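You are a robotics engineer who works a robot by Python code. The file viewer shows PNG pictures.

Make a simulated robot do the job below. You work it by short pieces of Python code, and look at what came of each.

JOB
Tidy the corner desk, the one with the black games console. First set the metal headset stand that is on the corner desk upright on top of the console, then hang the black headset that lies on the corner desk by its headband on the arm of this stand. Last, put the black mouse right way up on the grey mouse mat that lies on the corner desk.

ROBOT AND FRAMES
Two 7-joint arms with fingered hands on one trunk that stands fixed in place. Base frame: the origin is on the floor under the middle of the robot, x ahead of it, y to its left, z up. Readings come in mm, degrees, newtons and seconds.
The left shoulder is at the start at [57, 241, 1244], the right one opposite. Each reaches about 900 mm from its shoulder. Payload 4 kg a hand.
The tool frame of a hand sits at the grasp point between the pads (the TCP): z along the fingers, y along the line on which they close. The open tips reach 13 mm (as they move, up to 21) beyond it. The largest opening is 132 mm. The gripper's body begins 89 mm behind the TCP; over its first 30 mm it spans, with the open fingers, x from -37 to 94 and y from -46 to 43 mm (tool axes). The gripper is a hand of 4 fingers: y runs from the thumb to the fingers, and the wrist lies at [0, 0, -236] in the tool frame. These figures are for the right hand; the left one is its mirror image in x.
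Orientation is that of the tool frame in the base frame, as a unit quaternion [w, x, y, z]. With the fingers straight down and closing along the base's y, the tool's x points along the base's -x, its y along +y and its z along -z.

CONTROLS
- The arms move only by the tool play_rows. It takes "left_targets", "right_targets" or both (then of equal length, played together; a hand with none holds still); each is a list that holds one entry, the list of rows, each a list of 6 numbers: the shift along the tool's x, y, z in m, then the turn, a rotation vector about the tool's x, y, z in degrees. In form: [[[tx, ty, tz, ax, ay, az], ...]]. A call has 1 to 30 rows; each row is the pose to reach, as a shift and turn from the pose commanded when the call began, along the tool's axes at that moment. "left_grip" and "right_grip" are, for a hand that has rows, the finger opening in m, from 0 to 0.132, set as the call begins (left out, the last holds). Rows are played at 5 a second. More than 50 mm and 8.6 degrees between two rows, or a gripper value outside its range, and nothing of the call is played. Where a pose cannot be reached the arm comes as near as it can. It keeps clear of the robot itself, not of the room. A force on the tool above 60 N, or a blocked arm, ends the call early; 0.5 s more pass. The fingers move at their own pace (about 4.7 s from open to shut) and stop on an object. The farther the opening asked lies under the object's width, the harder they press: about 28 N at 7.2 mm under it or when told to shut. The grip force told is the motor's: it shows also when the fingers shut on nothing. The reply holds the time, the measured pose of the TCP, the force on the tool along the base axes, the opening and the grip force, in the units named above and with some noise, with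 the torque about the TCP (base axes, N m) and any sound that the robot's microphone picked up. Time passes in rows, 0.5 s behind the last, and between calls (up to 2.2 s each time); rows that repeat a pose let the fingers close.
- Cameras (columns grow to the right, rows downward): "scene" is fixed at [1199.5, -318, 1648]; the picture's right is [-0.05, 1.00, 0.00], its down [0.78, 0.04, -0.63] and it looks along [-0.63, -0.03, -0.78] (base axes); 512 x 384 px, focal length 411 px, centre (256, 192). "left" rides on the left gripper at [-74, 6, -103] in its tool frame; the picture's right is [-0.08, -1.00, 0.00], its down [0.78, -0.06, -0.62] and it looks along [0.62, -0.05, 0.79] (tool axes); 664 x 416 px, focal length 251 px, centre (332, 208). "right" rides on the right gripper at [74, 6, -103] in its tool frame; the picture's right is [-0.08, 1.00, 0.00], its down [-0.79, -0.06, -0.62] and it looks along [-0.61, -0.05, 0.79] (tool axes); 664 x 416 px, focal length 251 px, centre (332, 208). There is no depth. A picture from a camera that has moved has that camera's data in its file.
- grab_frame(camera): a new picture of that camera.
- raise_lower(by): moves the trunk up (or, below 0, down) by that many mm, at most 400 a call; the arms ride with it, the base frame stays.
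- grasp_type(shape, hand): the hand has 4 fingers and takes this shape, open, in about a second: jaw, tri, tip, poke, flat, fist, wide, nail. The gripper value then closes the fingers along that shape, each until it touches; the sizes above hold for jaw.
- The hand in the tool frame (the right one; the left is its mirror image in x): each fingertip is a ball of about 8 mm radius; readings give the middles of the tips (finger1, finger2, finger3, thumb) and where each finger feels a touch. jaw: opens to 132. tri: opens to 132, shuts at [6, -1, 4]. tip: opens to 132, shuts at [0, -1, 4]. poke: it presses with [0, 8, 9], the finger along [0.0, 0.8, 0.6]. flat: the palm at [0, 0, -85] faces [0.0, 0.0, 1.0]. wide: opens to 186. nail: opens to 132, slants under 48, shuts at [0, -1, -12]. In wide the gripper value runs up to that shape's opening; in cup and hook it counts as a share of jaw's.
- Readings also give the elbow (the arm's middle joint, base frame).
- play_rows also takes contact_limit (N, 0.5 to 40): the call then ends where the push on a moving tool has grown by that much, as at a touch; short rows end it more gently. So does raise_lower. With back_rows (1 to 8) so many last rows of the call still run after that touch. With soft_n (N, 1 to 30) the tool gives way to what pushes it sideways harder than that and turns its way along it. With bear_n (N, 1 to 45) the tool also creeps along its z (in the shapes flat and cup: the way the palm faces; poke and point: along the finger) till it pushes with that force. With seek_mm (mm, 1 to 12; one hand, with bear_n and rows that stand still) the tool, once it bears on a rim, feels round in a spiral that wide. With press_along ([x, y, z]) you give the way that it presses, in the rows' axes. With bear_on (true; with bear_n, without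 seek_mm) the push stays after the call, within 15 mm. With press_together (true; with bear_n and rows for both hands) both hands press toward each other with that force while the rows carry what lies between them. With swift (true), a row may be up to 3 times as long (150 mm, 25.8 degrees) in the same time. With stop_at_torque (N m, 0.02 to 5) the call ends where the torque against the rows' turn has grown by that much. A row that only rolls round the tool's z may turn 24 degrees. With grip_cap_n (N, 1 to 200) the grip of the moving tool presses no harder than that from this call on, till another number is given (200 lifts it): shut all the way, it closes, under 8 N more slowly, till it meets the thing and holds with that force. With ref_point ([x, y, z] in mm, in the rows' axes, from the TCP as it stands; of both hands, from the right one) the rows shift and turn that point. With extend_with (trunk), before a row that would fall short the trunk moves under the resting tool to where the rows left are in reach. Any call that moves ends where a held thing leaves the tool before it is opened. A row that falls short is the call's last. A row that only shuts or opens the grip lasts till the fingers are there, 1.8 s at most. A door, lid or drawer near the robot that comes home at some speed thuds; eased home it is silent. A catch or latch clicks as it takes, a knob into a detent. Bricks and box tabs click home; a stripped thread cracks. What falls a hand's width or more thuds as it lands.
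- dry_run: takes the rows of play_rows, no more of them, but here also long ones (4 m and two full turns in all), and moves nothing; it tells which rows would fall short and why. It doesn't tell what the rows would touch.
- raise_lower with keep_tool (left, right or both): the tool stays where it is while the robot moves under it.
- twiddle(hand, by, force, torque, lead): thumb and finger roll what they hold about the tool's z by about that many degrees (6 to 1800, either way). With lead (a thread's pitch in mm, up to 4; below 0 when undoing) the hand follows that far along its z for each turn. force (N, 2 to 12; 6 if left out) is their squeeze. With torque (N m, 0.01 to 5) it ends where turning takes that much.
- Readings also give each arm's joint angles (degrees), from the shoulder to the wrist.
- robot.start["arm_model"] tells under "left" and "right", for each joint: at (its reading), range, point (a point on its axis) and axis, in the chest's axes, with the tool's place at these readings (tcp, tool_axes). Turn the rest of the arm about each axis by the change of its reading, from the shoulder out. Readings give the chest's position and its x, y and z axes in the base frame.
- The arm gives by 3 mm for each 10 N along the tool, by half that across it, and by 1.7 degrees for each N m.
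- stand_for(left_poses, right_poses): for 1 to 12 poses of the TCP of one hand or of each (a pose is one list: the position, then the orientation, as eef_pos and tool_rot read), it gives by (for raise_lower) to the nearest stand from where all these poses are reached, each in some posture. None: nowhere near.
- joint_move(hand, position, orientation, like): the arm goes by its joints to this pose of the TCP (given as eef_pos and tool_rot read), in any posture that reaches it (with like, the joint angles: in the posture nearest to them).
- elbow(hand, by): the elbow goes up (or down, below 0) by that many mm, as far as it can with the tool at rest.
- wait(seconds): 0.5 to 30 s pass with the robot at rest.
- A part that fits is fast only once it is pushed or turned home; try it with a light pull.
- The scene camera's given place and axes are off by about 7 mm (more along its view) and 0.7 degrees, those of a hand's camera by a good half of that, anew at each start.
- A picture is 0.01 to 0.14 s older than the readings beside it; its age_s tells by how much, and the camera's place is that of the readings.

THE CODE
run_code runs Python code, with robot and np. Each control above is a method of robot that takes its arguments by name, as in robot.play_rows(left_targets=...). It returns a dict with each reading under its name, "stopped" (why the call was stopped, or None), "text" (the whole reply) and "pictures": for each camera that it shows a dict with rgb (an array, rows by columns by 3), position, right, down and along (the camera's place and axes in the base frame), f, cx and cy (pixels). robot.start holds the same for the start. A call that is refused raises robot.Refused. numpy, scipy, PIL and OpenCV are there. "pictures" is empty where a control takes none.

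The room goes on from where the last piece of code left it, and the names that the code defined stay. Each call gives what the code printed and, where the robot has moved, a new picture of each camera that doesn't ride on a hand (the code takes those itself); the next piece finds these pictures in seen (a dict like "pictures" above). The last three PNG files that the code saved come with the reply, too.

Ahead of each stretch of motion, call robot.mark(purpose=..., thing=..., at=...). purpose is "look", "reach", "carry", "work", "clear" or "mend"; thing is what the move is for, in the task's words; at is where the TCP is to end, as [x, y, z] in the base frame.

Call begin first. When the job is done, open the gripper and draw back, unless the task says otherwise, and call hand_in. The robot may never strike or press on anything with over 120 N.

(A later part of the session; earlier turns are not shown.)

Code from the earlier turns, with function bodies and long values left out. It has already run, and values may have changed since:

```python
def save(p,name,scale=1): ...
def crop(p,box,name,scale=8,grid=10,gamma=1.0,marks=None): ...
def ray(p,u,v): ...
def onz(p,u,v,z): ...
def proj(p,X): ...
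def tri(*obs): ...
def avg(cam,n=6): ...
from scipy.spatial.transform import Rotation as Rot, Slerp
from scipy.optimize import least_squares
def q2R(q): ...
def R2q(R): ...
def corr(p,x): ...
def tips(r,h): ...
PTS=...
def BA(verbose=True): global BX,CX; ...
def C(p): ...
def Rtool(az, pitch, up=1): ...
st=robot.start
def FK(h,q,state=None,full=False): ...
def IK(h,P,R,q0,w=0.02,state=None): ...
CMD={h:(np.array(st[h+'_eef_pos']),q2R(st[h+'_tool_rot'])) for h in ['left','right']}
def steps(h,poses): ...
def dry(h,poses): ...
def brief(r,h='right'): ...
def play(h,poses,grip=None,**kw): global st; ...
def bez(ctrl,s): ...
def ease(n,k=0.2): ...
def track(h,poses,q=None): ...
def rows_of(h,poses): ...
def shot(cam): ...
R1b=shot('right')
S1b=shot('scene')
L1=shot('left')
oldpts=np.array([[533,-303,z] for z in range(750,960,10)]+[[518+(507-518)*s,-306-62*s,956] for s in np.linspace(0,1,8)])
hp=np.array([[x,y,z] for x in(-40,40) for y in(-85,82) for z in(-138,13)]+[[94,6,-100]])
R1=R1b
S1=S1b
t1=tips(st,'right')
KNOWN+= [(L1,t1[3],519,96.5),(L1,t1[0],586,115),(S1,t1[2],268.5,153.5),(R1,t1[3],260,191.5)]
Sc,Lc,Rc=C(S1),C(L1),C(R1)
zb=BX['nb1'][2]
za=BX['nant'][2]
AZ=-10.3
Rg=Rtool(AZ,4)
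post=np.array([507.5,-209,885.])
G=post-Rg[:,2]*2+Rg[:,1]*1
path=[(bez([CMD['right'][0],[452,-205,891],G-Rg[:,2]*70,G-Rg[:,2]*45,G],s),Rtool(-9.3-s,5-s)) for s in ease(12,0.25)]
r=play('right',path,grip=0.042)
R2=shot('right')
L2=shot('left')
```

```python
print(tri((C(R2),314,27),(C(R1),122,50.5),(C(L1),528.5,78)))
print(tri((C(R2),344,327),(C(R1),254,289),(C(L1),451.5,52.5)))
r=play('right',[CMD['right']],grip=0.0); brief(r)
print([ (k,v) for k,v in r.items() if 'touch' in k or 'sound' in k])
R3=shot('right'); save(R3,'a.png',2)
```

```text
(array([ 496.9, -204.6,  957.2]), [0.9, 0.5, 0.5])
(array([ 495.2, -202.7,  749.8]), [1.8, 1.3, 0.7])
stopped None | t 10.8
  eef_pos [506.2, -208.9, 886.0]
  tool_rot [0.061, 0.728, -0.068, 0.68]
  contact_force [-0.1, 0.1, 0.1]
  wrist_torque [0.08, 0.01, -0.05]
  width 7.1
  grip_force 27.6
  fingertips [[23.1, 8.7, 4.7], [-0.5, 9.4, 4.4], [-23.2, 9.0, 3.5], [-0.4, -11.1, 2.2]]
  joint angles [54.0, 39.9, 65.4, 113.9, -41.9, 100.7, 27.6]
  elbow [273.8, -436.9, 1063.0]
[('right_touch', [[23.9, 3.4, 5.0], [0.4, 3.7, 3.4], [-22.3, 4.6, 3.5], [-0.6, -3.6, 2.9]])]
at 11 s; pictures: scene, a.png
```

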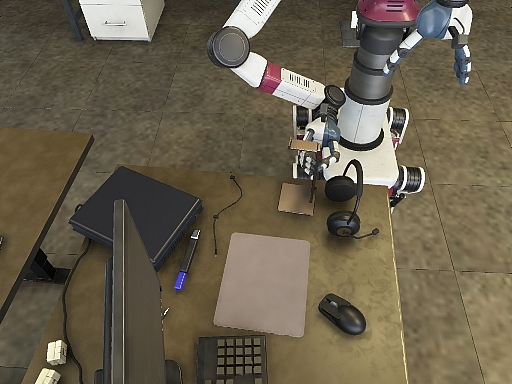

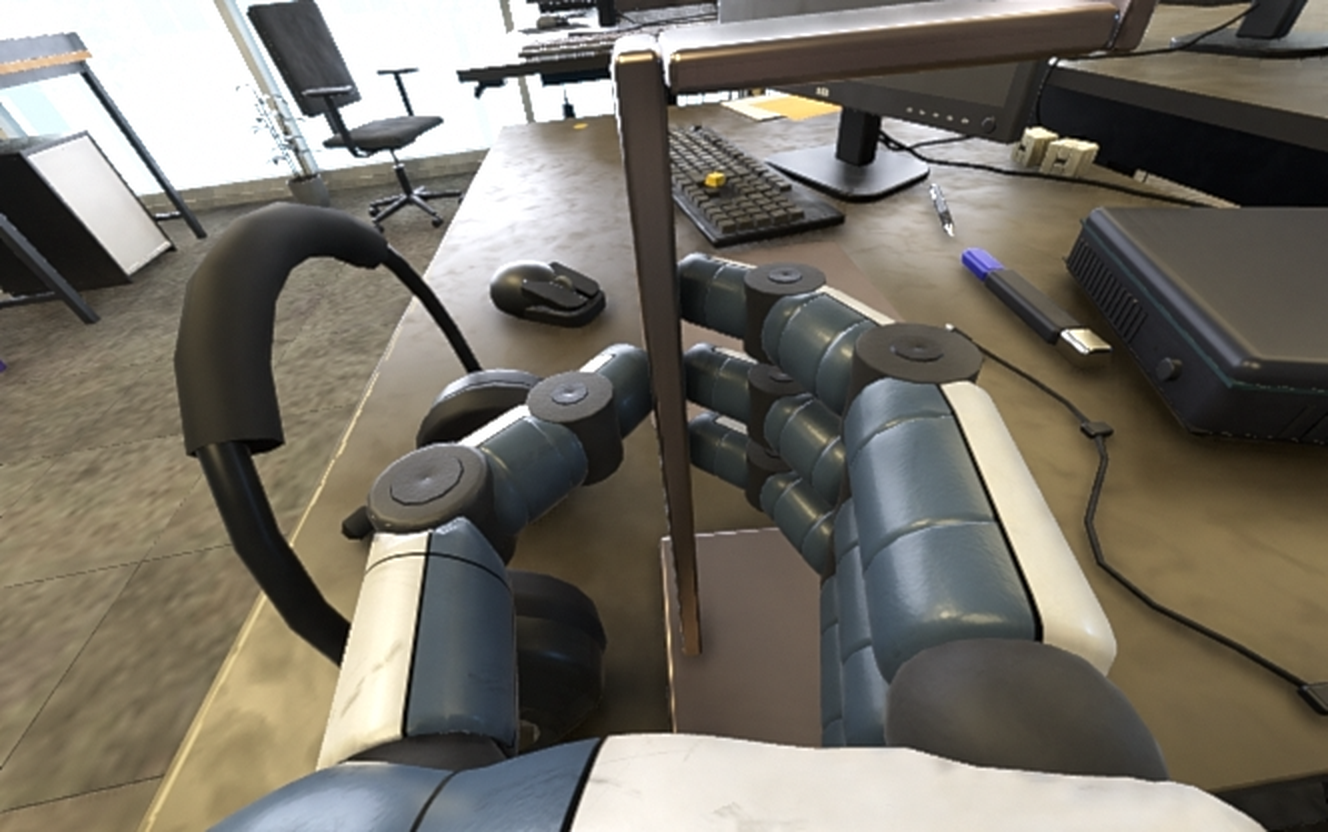

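```python
S3=shot('scene'); L3=shot('left')
Gp,GR=np.array(st['right_eef_pos']),q2R(st['right_tool_rot'])
bc=np.array([580,-642.]); a=np.radians(-24); armdir=np.array([np.sin(a),-np.cos(a)])
pp=bc-37.5*armdir
Rp=Rtool(-28.5,4)
Hv=np.array([pp[0],pp[1],885+58+30.])-Rp[:,2]*2
P=CMD['right'][0]
ctrl=[P,P+[0,0,120],P+[10,-60,150],Hv+[-20,120,35],Hv+[0,0,30],Hv]
def arclen(ctrl,ss):
    t=np.linspace(0,1,400); X=np.array([bez(ctrl,s) for s in t]); d=np.r_[0,np.cumsum(np.linalg.norm(np.diff(X,axis=0),axis=1))]
    return [bez(ctrl,np.interp(s*d[-1],d,t)) for s in ss]
def sm(s,a=0,b=1):
    s=np.clip((s-a)/(b-a),0,1); return s*s*(3-2*s)
ss=ease(26,0.25)
path=[(p,Rtool(AZ+(-28.5-AZ)*sm(s,0.08,0.95),4)) for p,s in zip(arclen(ctrl,ss),ss)]
print(np.array([p for p,_ in path]).round(0))
d=dry('right',path)
if 'every row' in d['text']:
    robot.mark(purpose='carry',thing='metal headset stand',at=[float(x) for x in Hv-[0,0,30]])
    r=play('right',path); brief(r); print(r['right_touch'])
    R4=shot('right'); S4=shot('scene'); save(R4,'a.png',2); crop(S4,(60,90,230,280),'b.png',5,gamma=0.7); crop(L3,(370,0,664,200),'c.png',4,gamma=0.7)
```

```text
[[ 505. -210.  887.]
 [ 505. -210.  893.]
 [ 505. -210.  902.]
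 [ 506. -212.  916.]
 [ 506. -215.  933.]
 [ 508. -223.  952.]
 [ 511. -238.  972.]
 [ 516. -258.  986.]
 [ 521. -281.  996.]
 [ 526. -304. 1002.]
 [ 532. -328. 1006.]
 [ 538. -353. 1009.]
 [ 543. -377. 1010.]
 [ 549. -401. 1010.]
 [ 555. -426. 1010.]
 [ 560. -450. 1009.]
 [ 566. -474. 1007.]
 [ 571. -499. 1005.]
 [ 576. -523. 1002.]
 [ 582. -547.  999.]
 [ 586. -567.  995.]
 [ 589. -584.  990.]
 [ 592. -596.  986.]
 [ 593. -604.  980.]
 [ 593. -607.  975.]
 [ 593. -607.  973.]]
steps 26 (np.float64(25.0), np.float64(1.6))
every row is in reach
right fingertips at the last pose, as now bent (base frame): [[595.0, -617.0, 995.0], [592.0, -616.0, 973.0], [591.0, -615.0, 950.0], [600.0, -598.0, 973.0]]
stopped None | t 16.4
  eef_pos [594.0, -606.8, 972.7]
  tool_rot [0.167, 0.708, -0.182, 0.661]
  contact_force [1.3, -0.2, -3.9]
  wrist_torque [0.11, -0.08, 0.03]
  width 7.1
  grip_force 28.1
  fingertips [[22.5, 8.5, 5.1], [-0.5, 9.4, 4.4], [-23.2, 9.0, 3.5], [0.3, -9.4, 1.2]]
  joint angles [69.8, 76.4, 71.0, 96.2, -33.5, 59.7, 44.0]
  elbow [154.3, -567.6, 1195.1]
[[23.0, 2.9, 5.0], [0.2, 3.9, 3.5], [-22.5, 3.7, 3.1], [-0.6, -4.1, 3.2]]
at 16 s; pictures: scene, a.png, b.png, c.png
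```

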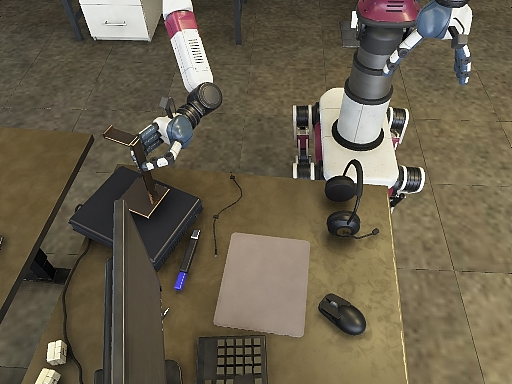

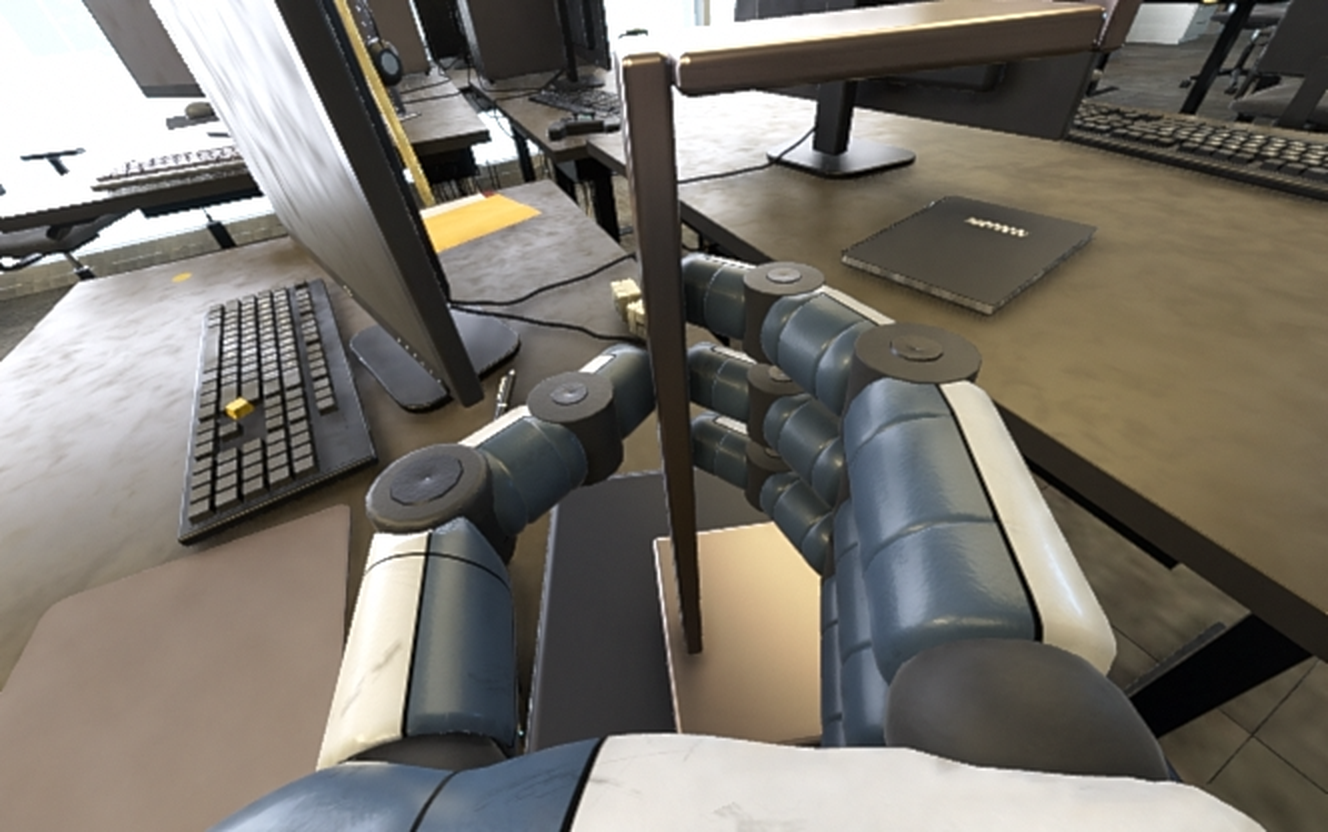

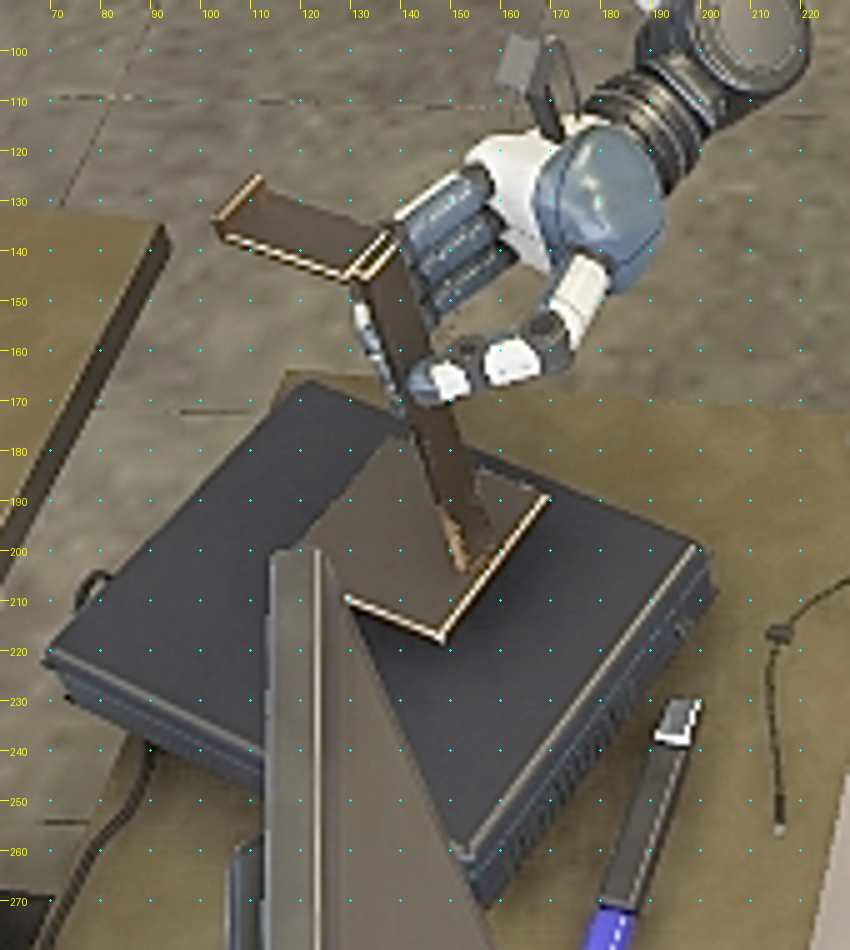

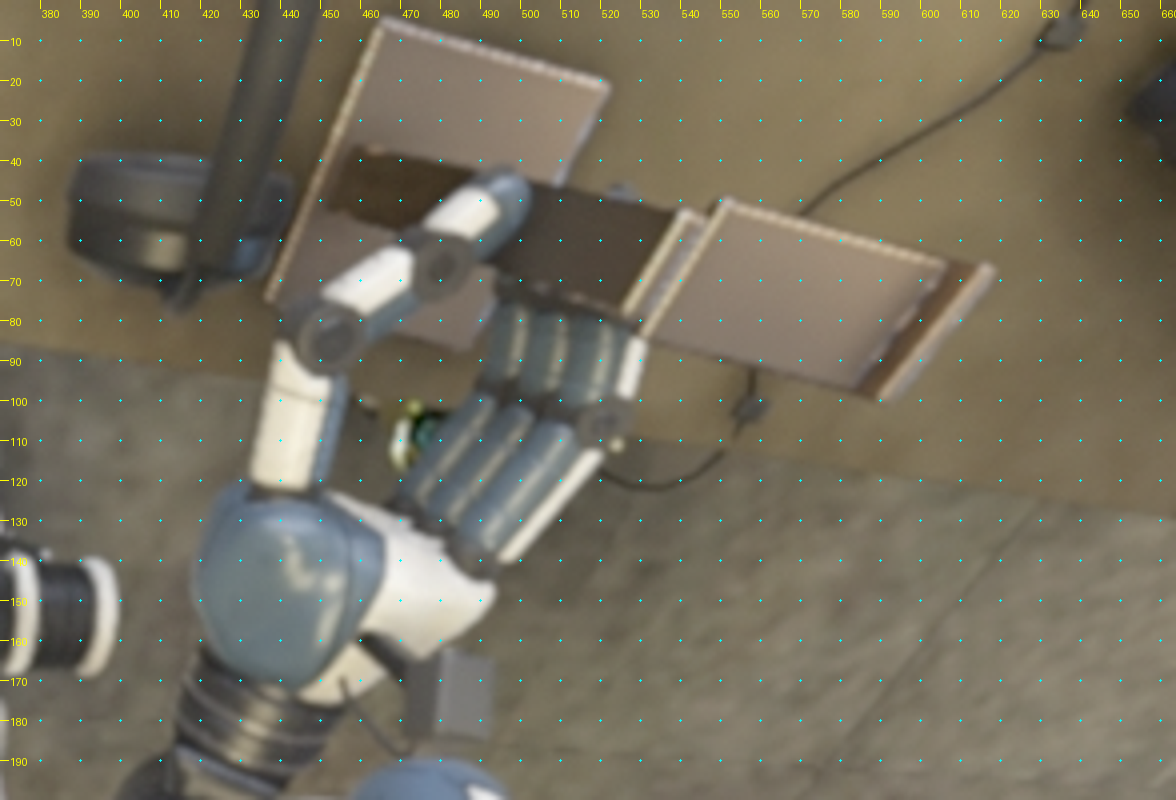

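```python
P,R=CMD['right']
path=[(P-[0,0,dz],R) for dz in (5,10,15,20,24,27,29.5,32,34,36,38)]
r=play('right',path,contact_limit=4.5); brief(r); print(r['right_touch'])
R5=shot('right'); S5=shot('scene'); save(R5,'a.png',2); crop(S5,(60,90,230,280),'b.png',5,gamma=0.7)
```

```text
stopped stopped in row 10 (right hand): the force on the tool changed by as much as was asked; the commanded pose now lies on the row's line, as far along as the tool got | t 18.8
  eef_pos [593.2, -605.7, 944.4]
  tool_rot [0.168, 0.708, -0.183, 0.661]
  contact_force [-0.4, -1.3, -1.8]
  wrist_torque [0.1, 0.02, -0.02]
  width 7.1
  grip_force 27.8
  fingertips [[22.5, 8.5, 5.1], [-0.5, 9.4, 4.4], [-23.2, 9.0, 3.5], [-0.5, -11.6, 1.7]]
  joint angles [67.5, 73.3, 69.2, 92.3, -35.3, 61.2, 48.3]
  elbow [167.4, -559.0, 1181.2]
[[22.8, 2.6, 4.4], [0.4, 4.0, 2.8], [-22.3, 4.0, 3.7], [0.0, -4.1, 3.3]]
at 19 s; pictures: scene, a.png, b.png
```

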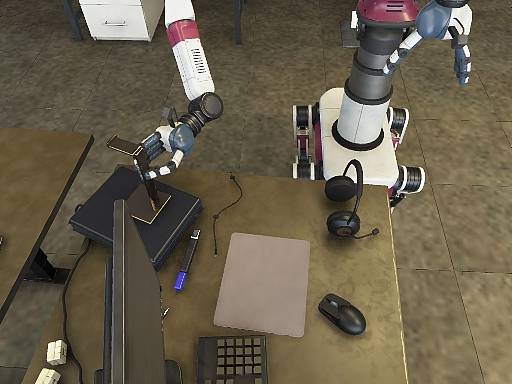

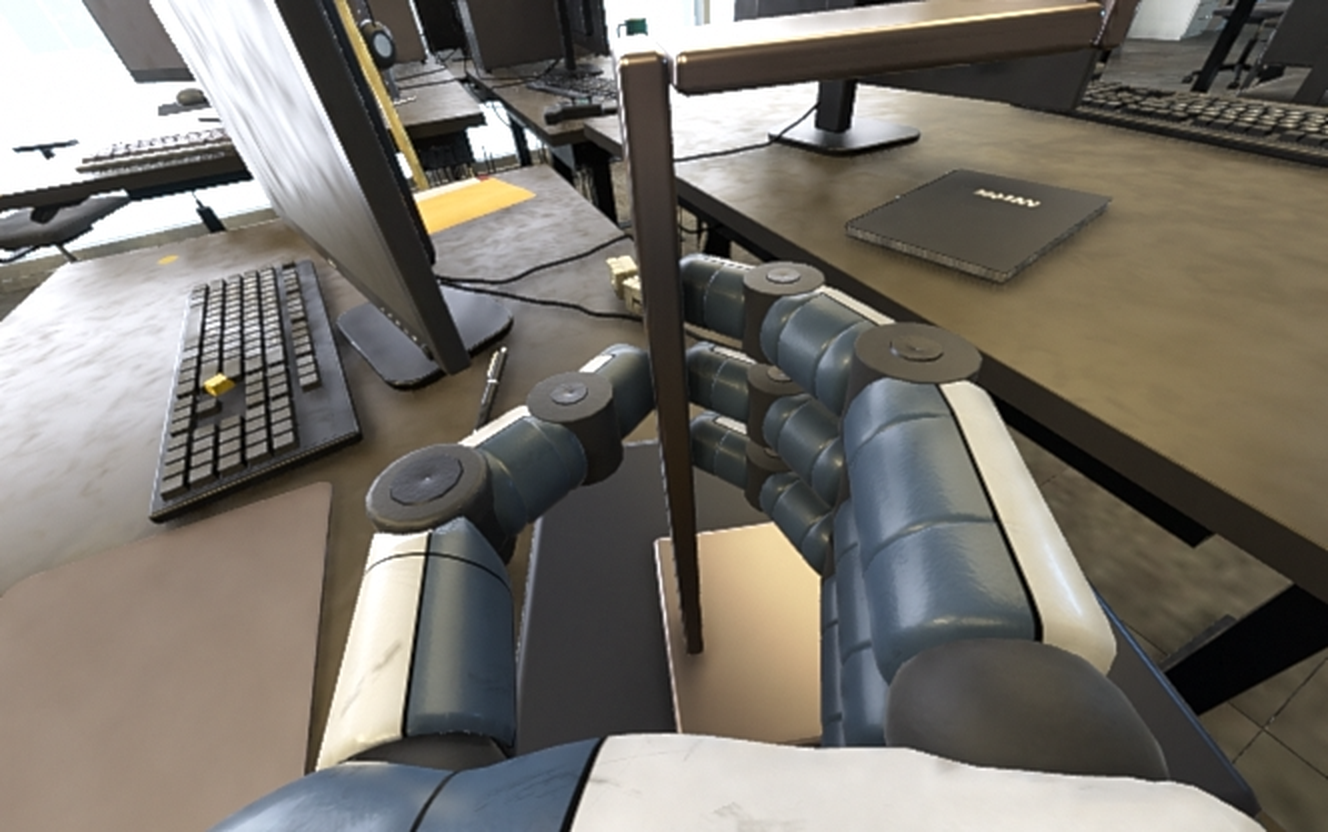

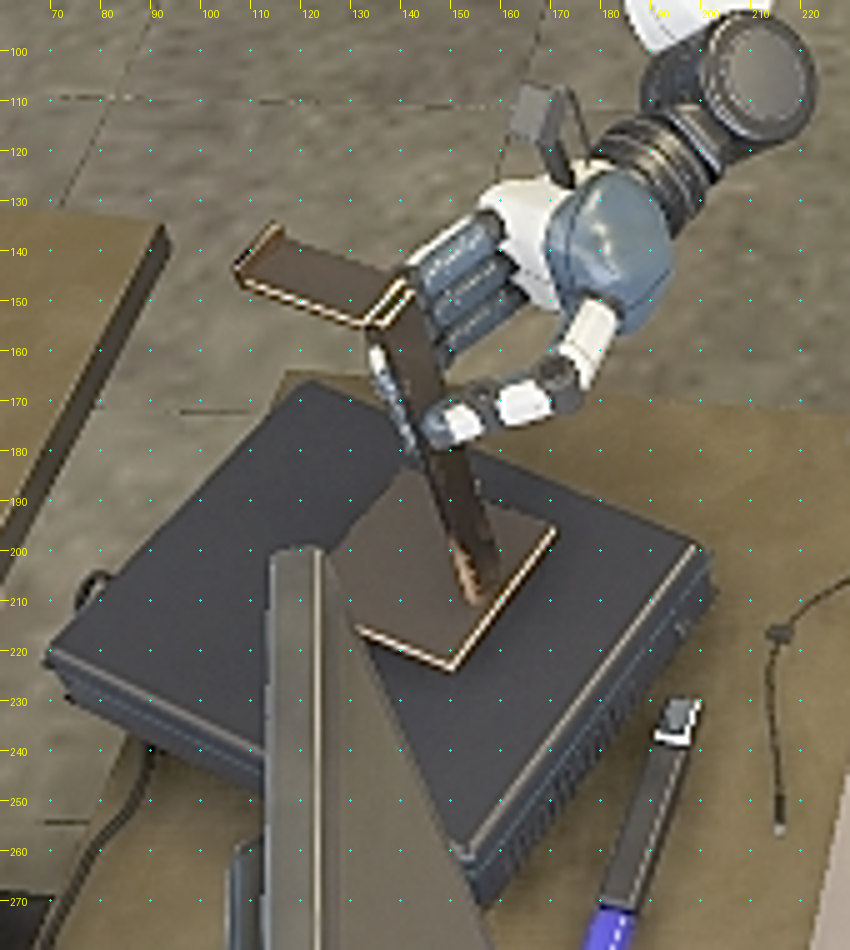

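```python
crop(R3,(75,85,315,345),'a.png',4.5,grid=20,gamma=0.6)
obs=[(C(S1),[(343.8,176),(346,170.5),(349,165),(352,161.7),(355,162),(358,166),(360,173),(360.2,182),(359.6,192),(358.8,197),(357,205),(354,213),(348,223)]),
(C(R1),[(118,290),(85,274),(52,248),(27,218),(16,188),(20,160),(28,133),(45,115),(65,108),(85,108),(102,111),(118,115.5),(135,124),(155,143),(175,169)]),
(C(R2),[(147,303),(130,275),(119,245),(113,222),(112,190),(115,160),(123,132),(138,118),(155,115),(175,119),(192,126),(206,138),(221,157),(237,185)]),
(C(L1),[(414,76),(422,65),(426,54),(431,38),(436,20),(441,1)])]
def band(x,th):
    cx,cy,cz,az,tl,A,B,rl=x
    az,tl,rl=np.radians([az,tl,rl])
    u=np.array([np.cos(az),np.sin(az),0]); n=np.array([-np.sin(az),np.cos(az),0]); w=np.array([0,0,1.])*np.cos(tl)+n*np.sin(tl)
    u,w=u*np.cos(rl)+w*np.sin(rl),w*np.cos(rl)-u*np.sin(rl)
    th=np.radians(np.atleast_1d(th))
    return np.array([cx,cy,cz])+np.outer(A*np.sin(th),u)+np.outer(B*np.cos(th),w)
TH=np.linspace(-125,125,1500)
def res(x):
    X=band(x,TH); out=[x[7]/1.]
    for p,uv in obs:
        pr=proj(p,X); dist=np.linalg.norm(X-p['position'],axis=1)
        for q in uv:
            dd=np.linalg.norm(pr-q,axis=1); i=min(dd.argmin(),len(TH)-2); t=pr[i+1]-pr[i]; t/=np.linalg.norm(t); e=pr[i]-q
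            out.append((e[0]*t[1]-e[1]*t[0])*((X[i]-p['position'])@p['along'])/p['f'])
    return np.array(out)
s=least_squares(res,[548,-125,850,-2,8,78,72,0]); BD=s.x; print(BD.round(1)); print(s.fun.round(1))
print(band(BD,np.arange(-110,111,10)).round(1))
print('pad near',tri((C(R1),17,186),(C(R2),115,223),(C(L1),422,66)))
print('pad far',tri((C(R1),119,116),(C(R2),193,127),(C(S1),359,196.5)))
print('cup join near',tri((C(R1),120,291),(C(L1),412.5,73)))
crop(R1,(0,80,200,340),'b.png',4.5,grid=20,gamma=0.6,marks=proj(C(R1),band(BD,np.arange(-110,111,10))))
crop(S1,(305,145,395,255),'c.png',9,gamma=0.6,marks=proj(C(S1),band(BD,np.arange(-110,111,10))))
```

```text
[ 549.7 -120.5  843.4   -0.9    8.7   79.4   77.8   -0. ]
[-0.  -1.1 -0.6 -0.2 -0.1  2.3  1.7  0.3  0.4 -0.   0.   0.1  0.9 -0.6
 -0.8  2.1  1.7 -0.7 -1.4  1.2 -0.  -1.  -0.6  0.2  0.2 -0.9 -1.7  0.4
  0.9 -1.8 -1.6 -0.9 -0.8  0.4  0.7 -0.6 -0.4  0.8  1.3 -0.3 -0.3  0.3
  0.5 -1.6  0.9  0.5 -0.  -0.6 -0.9]
[[ 475.1 -123.4  817.2]
 [ 471.5 -121.3  830.1]
 [ 470.4 -119.3  843.5]
 [ 471.6 -117.3  856.8]
 [ 475.2 -115.3  869.7]
 [ 481.1 -113.6  881.9]
 [ 489.1 -112.   892.9]
 [ 498.9 -110.7  902.3]
 [ 510.2 -109.7  910. ]
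 [ 522.8 -109.1  915.7]
 [ 536.2 -108.7  919.1]
 [ 549.9 -108.8  920.3]
 [ 563.7 -109.2  919.1]
 [ 577.1 -109.9  915.7]
 [ 589.6 -110.9  910. ]
 [ 600.9 -112.3  902.3]
 [ 610.7 -113.9  892.8]
 [ 618.6 -115.7  881.8]
 [ 624.4 -117.6  869.7]
 [ 628.  -119.6  856.8]
 [ 629.1 -121.7  843.4]
 [ 627.9 -123.7  830.1]
 [ 624.3 -125.6  817.1]]
pad near (array([ 493.6, -112.4,  900.6]), [1.3, 0.7, 0.9])
pad far (array([ 605.7, -115. ,  895.6]), [1.3, 2.5, 2.8])
cup join near (array([ 472.2, -126.2,  818.4]), [0.0, 0.0])
at 19 s; pictures: a.png, b.png, c.png
```

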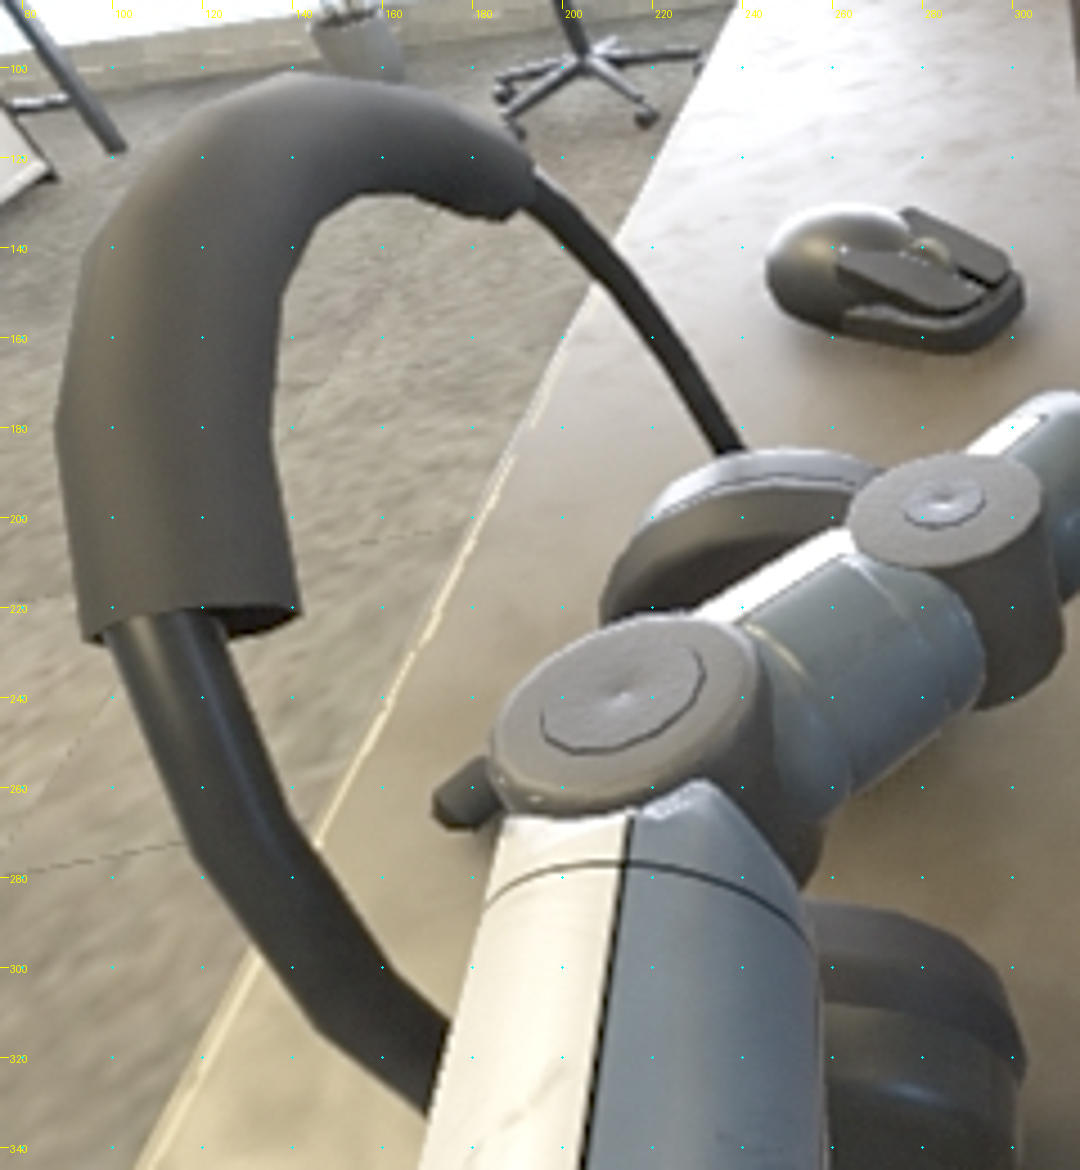

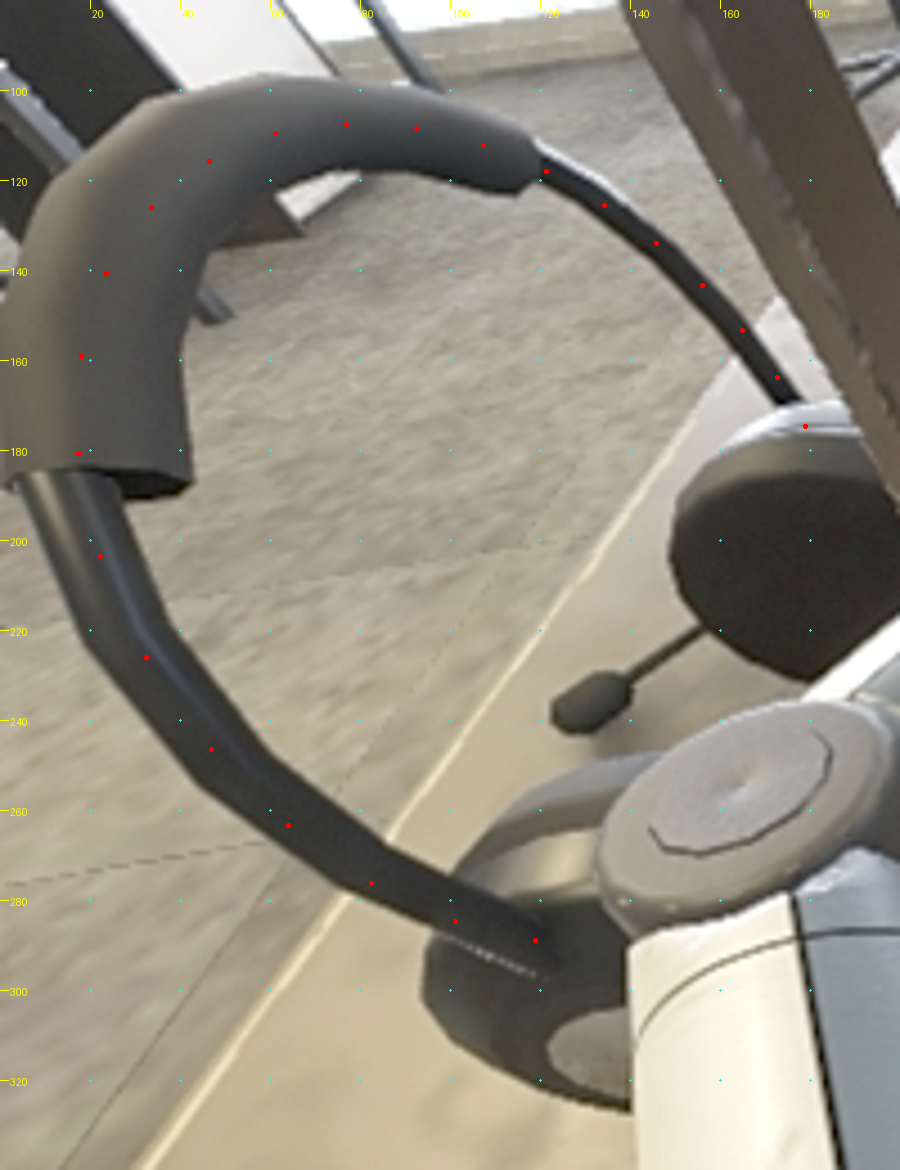

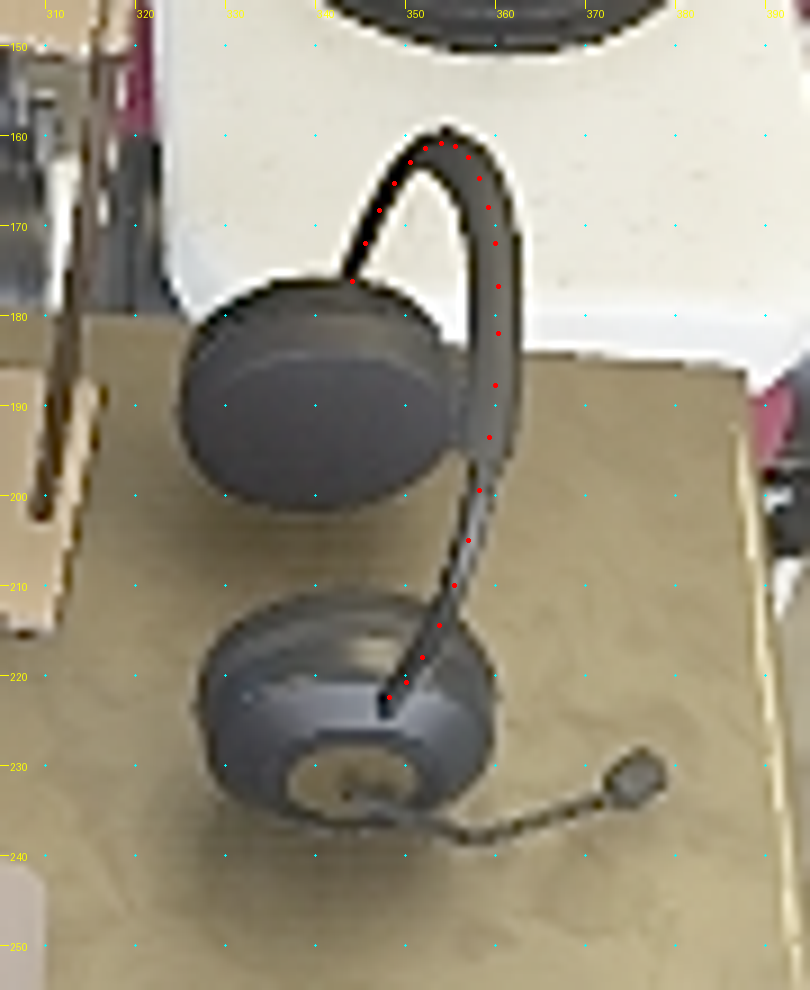

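```python
print(robot.dry_run(right_targets=[[[0,0,0,0,0,0]]])['text'])
CMD['right']=(np.array([Hv[0],Hv[1],944.4]),Rp)
P,R=CMD['right']
end=P-R[:,2]*70+np.array([0,8,12])
robot.mark(purpose='clear',thing='metal headset stand',at=[float(x) for x in end])
r=play('right',[(P,R)],grip=0.04); brief(r)
path=[(bez([P,P-R[:,2]*40,end],s),R) for s in ease(6,0.3)]
r=play('right',path,grip=0.05); brief(r)
R6=shot('right'); S6=shot('scene'); L6=shot('left'); crop(R6,(200,0,560,380),'a.png',3,grid=20,gamma=0.8); crop(S6,(90,120,200,240),'b.png',9,gamma=0.7)
```

```text
every row is in reach
right fingertips at the last pose, as now bent (base frame): [[595.0, -617.0, 967.0], [592.0, -616.0, 944.0], [591.0, -615.0, 921.0], [600.0, -598.0, 944.0]]
stopped None | t 20.3
  eef_pos [592.9, -605.8, 944.4]
  tool_rot [0.168, 0.708, -0.181, 0.661]
  contact_force [-0.5, 0.6, 0.6]
  wrist_torque [0.01, -0.01, 0.0]
  width 38.4
  grip_force 0.0
  fingertips [[22.7, 28.2, 6.1], [0.1, 26.9, 5.1], [-22.5, 28.0, 4.5], [0.0, -29.6, 3.9]]
  joint angles [67.4, 73.3, 69.2, 92.2, -35.4, 61.3, 48.3]
  elbow [165.4, -561.9, 1182.4]
stopped None | t 22.0
  eef_pos [531.0, -564.7, 961.5]
  tool_rot [0.169, 0.708, -0.182, 0.661]
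  contact_force [-0.1, -0.5, -0.6]
  wrist_torque [-0.02, 0.01, -0.04]
  width 48.6
  grip_force 0.0
  fingertips [[23.3, 33.9, 5.1], [0.7, 32.9, 4.2], [-22.7, 33.2, 4.8], [0.6, -34.3, 3.5]]
  joint angles [67.4, 80.3, 67.0, 109.3, -36.3, 70.9, 43.0]
  elbow [129.5, -576.4, 1199.4]
at 22 s; pictures: scene, a.png, b.png
```

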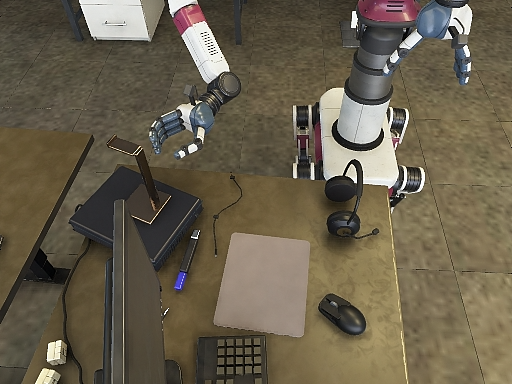

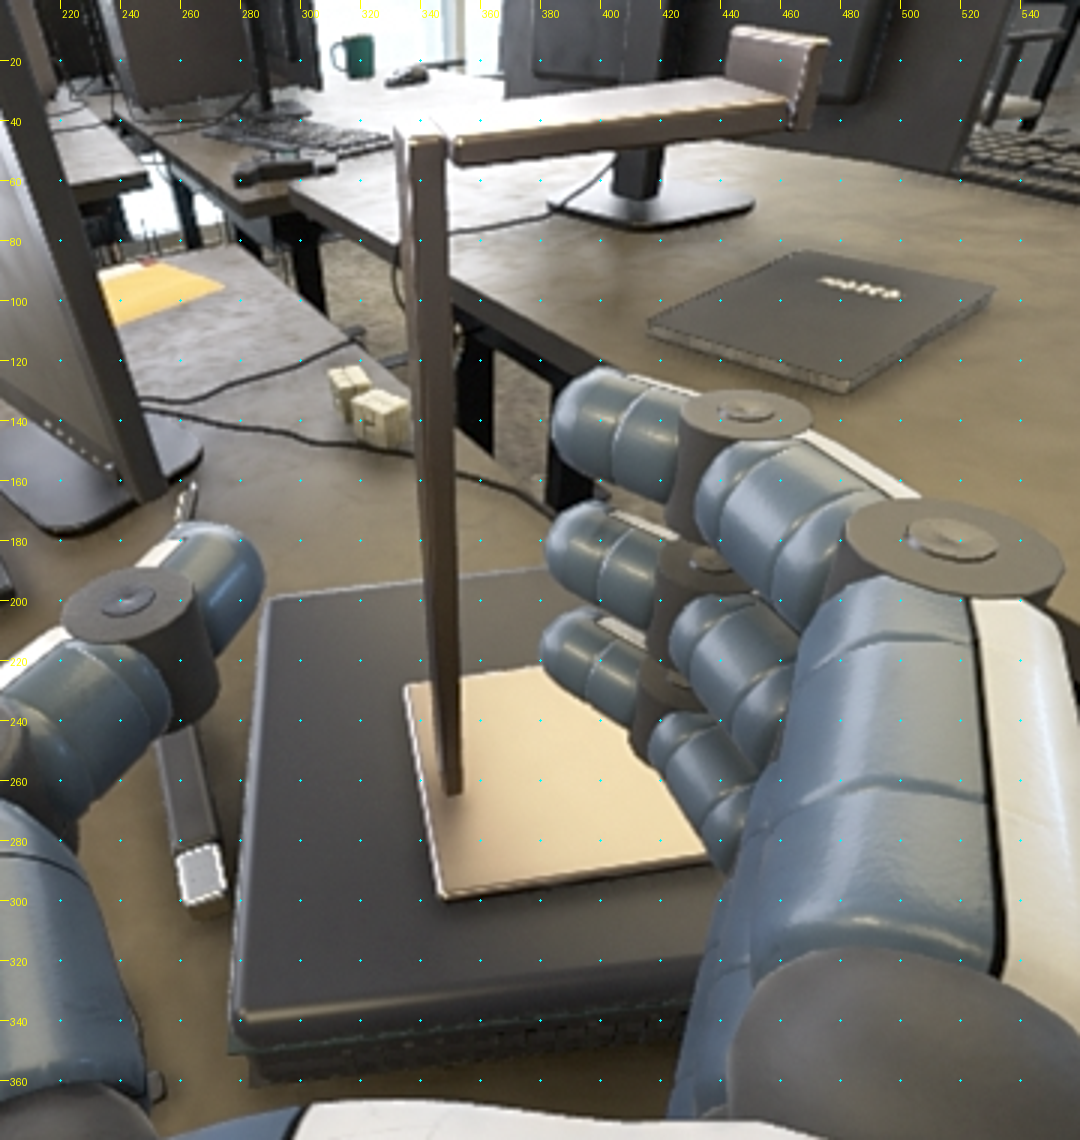

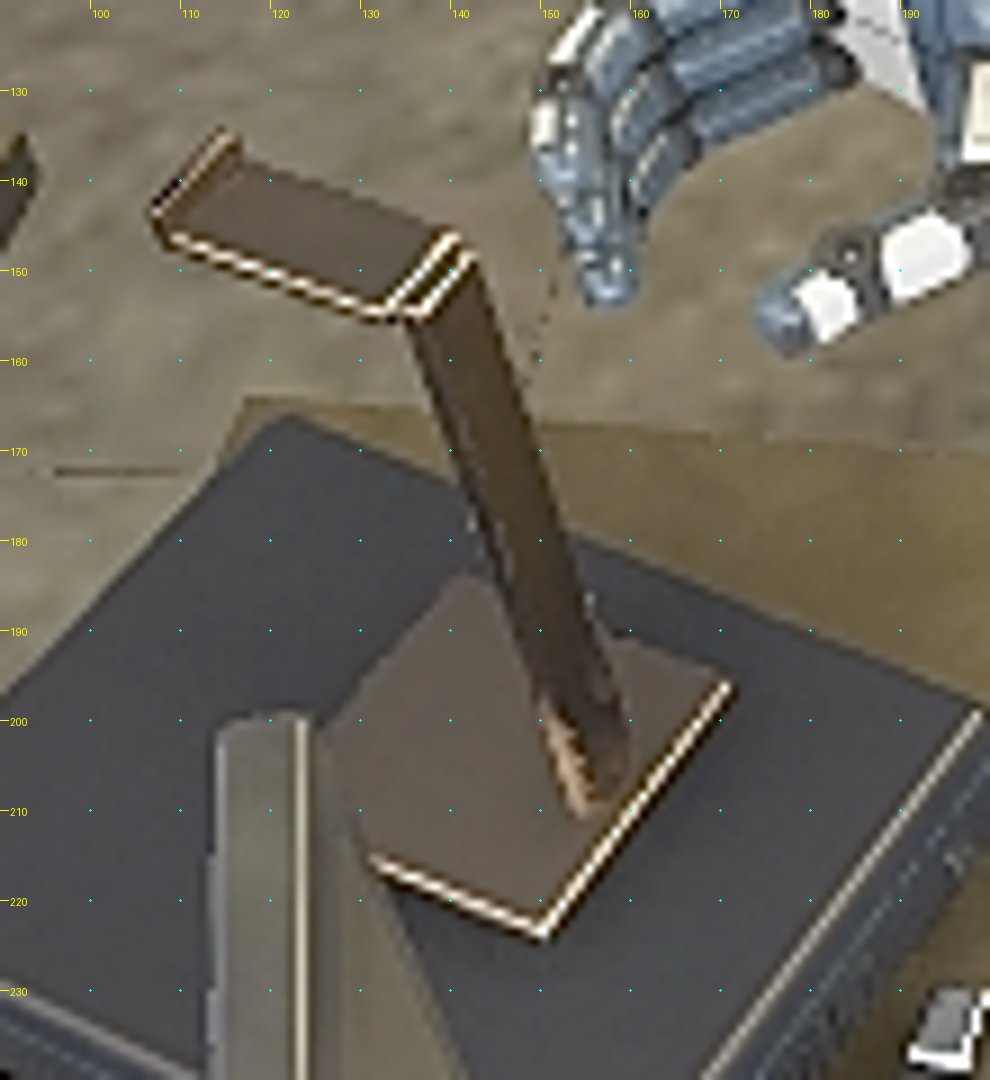

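```python
PTS.update({
'pb2':([(S6,171,195.8),(R6,347.5,298.5)],'pbase'),
'pb4':([(S6,150.3,223.7),(R6,335.3,228.3)],'pbase'),
'panr':([(S6,140.3,146),(R6,351.5,46)],'parm'),
'pant':([(S6,116.5,137.3),(R6,462,32.5)],'parm'),
'paft':([(S6,109,146.3),(R6,442,26)],'parm'),
'pptn':([(S6,142.5,148.2),(R6,336,45.5)],'parm'),
'plipn':([(S6,115.3,134.7),(R6,474,12.5)],'plip'),
'plipf':([(S6,107.3,143.5),(R6,446,9)],'plip'),
})
PTS['k2'][0].append((R6,280.5,338)); PTS['k3'][0].append((R6,289.5,200))
BA(False); print(CX)
for n in ['pb2','pb4','panr','pant','paft','pptn','plipn','plipf','k1','k2','k3','d1','m1']: print(n,BX[n].round(1),[(proj(C(p),BX[n])-[u,v]).round(1).tolist() for p,u,v in PTS[n][0]])
def bandframe(x,th):
    p=band(x,th)[0]; t=band(x,th+.1)[0]-band(x,th-.1)[0]; t/=np.linalg.norm(t)
    u=band(x,90)[0]-band(x,-90)[0]; w=band(x,0)[0]-x[:3]; y=np.cross(u,w); y/=np.linalg.norm(y)
    return p,np.stack([t,y,np.cross(t,y)],1)
obs=[(C(p),uv) for p,(_,uv) in zip([S1,R1,R2,L1],obs)]
s=least_squares(res,BD); BD=s.x; print(BD.round(1))
Hp,HR=bandframe(BD,-22); print(Hp,HR.round(3))
pre=Hp-HR[:,2]*55
P,R=CMD['right']
ss=ease(22,0.25); sl=Slerp([0,1],Rot.from_matrix([R,HR]))
path=[(p,sl(sm(s,0,0.97)).as_matrix()) for p,s in zip(arclen([P,P+[-40,50,30],pre+[-15,-130,60],pre-HR[:,2]*30,pre],ss),ss)]
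PL,RL=CMD['left']
lpath=[(PL+np.array([-20,190,0])*sm((i+1)/22,0,0.7),RL) for i in range(22)]
print(steps('right',path)); print(robot.dry_run(right_targets=[rows_of('right',path)],left_targets=[rows_of('left',lpath)])['text'])
q=track('right',path)
```

```text
{'scene': array([ 1.7000976 , -4.23709966, -6.24066565, -0.77739829, -0.50699846,
        0.18002477]), 'left': array([-0.12599763, -3.46681667,  0.77048371, -0.03738689, -0.78324691,
        0.18224763]), 'right': array([ 0.11829638,  3.28755312, -1.90840734, -0.081681  , -0.3273293 ,
       -0.08495951])}
pb2 [ 552.2 -578.   805.8] [[0.3, -0.1], [0.1, -0.1]]
pb4 [ 642.6 -614.6  805.9] [[0.0, 0.1], [0.0, 0.1]]
panr [ 577.6 -606.  1014.9] [[-0.1, -0.2], [-0.0, -0.1]]
pant [ 554.6 -664.1 1015. ] [[0.3, 0.4], [0.1, -0.1]]
paft [ 579.9 -675.5 1015. ] [[-0.4, -0.6], [-0.1, 0.1]]
pptn [ 584.4 -600.1 1015.2] [[-0.3, -0.1], [-0.1, 0.2]]
plipn [ 551.8 -666.5 1023.5] [[-0.3, -0.7], [-0.1, 0.1]]
plipf [ 580.  -676.6 1023.5] [[-0.3, -0.6], [-0.1, 0.1]]
k1 [ 447.4 -741.   798.1] [[-0.6, 0.1], [0.4, -0.4]]
k2 [ 554.6 -505.2  798. ] [[0.1, 0.1], [-0.3, 0.2], [-0.1, 0.1]]
k3 [ 740.7 -587.8  797.9] [[0.3, -0.2], [-0.1, 0.4], [0.1, -0.1]]
d1 [441.4  15.6 738.4] [[-0.4, 0.4], [0.4, 0.4], [0.1, 0.3]]
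m1 [ 617.5 -416.6  744.1] [[0.1, 0.0], [-0.1, -0.0]]
[ 5.503e+02 -1.204e+02  8.429e+02 -8.000e-01  8.700e+00  7.930e+01
  7.770e+01 -0.000e+00]
[ 520.78734679 -109.10922702  914.10625268] [[ 0.931 -0.014  0.365]
 [ 0.042 -0.988 -0.145]
 [ 0.363  0.151 -0.919]]
(np.float64(29.3), np.float64(6.3))
every row is in reach
left fingertips at the last pose, as now bent (base frame): [[463.0, 254.0, 1134.0], [440.0, 254.0, 1134.0], [417.0, 254.0, 1134.0], [440.0, 104.0, 1135.0]]
right fingertips at the last pose, as now bent (base frame): [[524.0, -133.0, 974.0], [502.0, -134.0, 966.0], [481.0, -135.0, 957.0], [503.0, -68.0, 957.0]]
2 [ 522. -546.  970.] [ 68.  81.  67. 114. -35.  73.  40.] 0.0 [ 125. -576. 1200.]
5 [ 507. -477.  985.] [ 70.  81.  68. 127. -26.  78.  27.] 0.0 [ 128. -576. 1203.]
8 [ 498. -390.  995.] [ 77.  76.  72. 138.  -3.  83.   9.] 0.0 [ 160. -567. 1206.]
11 [ 493. -303. 1000.] [ 85.  64.  79. 140.  28.  90.  -1.] 0.0 [ 230. -537. 1216.]
14 [ 491. -215.  999.] [ 88.  49.  85. 131.  52.  93.  -5.] 0.0 [ 304. -480. 1226.]
17 [ 493. -134.  987.] [ 88.  35.  87. 121.  62.  95.  -5.] 0.0 [ 354. -412. 1221.]
20 [ 500. -101.  967.] [ 86.  29.  86. 116.  61.  94.  -3.] 0.0 [ 369. -381. 1209.]
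21 [ 501. -101.  965.] [ 86.  29.  86. 116.  60.  94.  -3.] 0.0 [ 369. -381. 1208.]
at 22 s; pictures: scene
```

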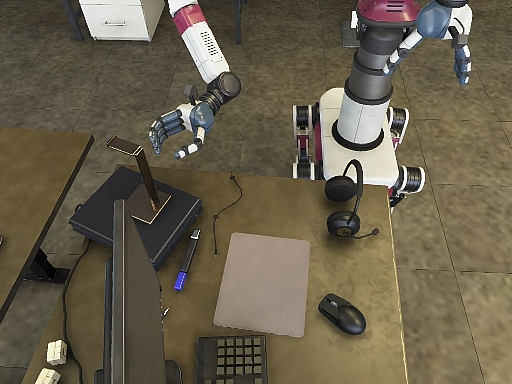

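```python
robot.mark(purpose='reach',thing='black headset',at=[float(x) for x in Hp])
r=robot.play_rows(right_targets=[rows_of('right',path)],left_targets=[rows_of('left',lpath)]); st=r
brief(r); brief(r,'left')
if r['stopped'] is None: CMD['right']=path[-1]; CMD['left']=lpath[-1]
R7=shot('right'); S7=shot('scene'); L7=shot('left')
M=band(BD,np.arange(-110,111,10))
crop(R7,(0,0,664,416),'a.png',2,grid=50,gamma=0.7,marks=proj(C(R7),M))
crop(S7,(280,80,420,260),'b.png',6,gamma=0.7,marks=proj(C(S7),M))
crop(L7,(364,0,664,250),'c.png',3,grid=20,gamma=0.7,marks=proj(C(L7),M))
```

```text
stopped None | t 26.7
  eef_pos [500.5, -101.1, 965.9]
  tool_rot [0.074, 0.979, 0.005, 0.187]
  contact_force [0.4, 0.8, 0.0]
  wrist_torque [0.02, 0.0, 0.04]
  width 48.6
  grip_force 0.0
  fingertips [[23.3, 33.9, 5.1], [0.7, 32.9, 4.2], [-22.7, 33.2, 4.8], [0.6, -34.3, 3.5]]
  joint angles [85.0, 29.0, 86.5, 116.1, 59.8, 94.1, -3.2]
  elbow [369.9, -379.4, 1205.8]
stopped None | t 26.7
  eef_pos [439.7, 180.6, 1140.4]
  tool_rot [0.001, 0.0, 1.0, 0.0]
  contact_force [-0.1, 0.3, -0.6]
  wrist_torque [-0.02, 0.02, 0.0]
  width 131.7
  grip_force 0.0
  fingertips [[-22.5, 74.1, 4.7], [-0.4, 73.7, 5.2], [23.0, 73.8, 4.7], [0.6, -75.5, 3.3]]
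  joint angles [134.8, 40.6, 59.9, 114.1, 119.5, 78.8, -28.0]
  elbow [269.7, 446.2, 1424.0]
at 27 s; pictures: scene, a.png, b.png, c.png
```

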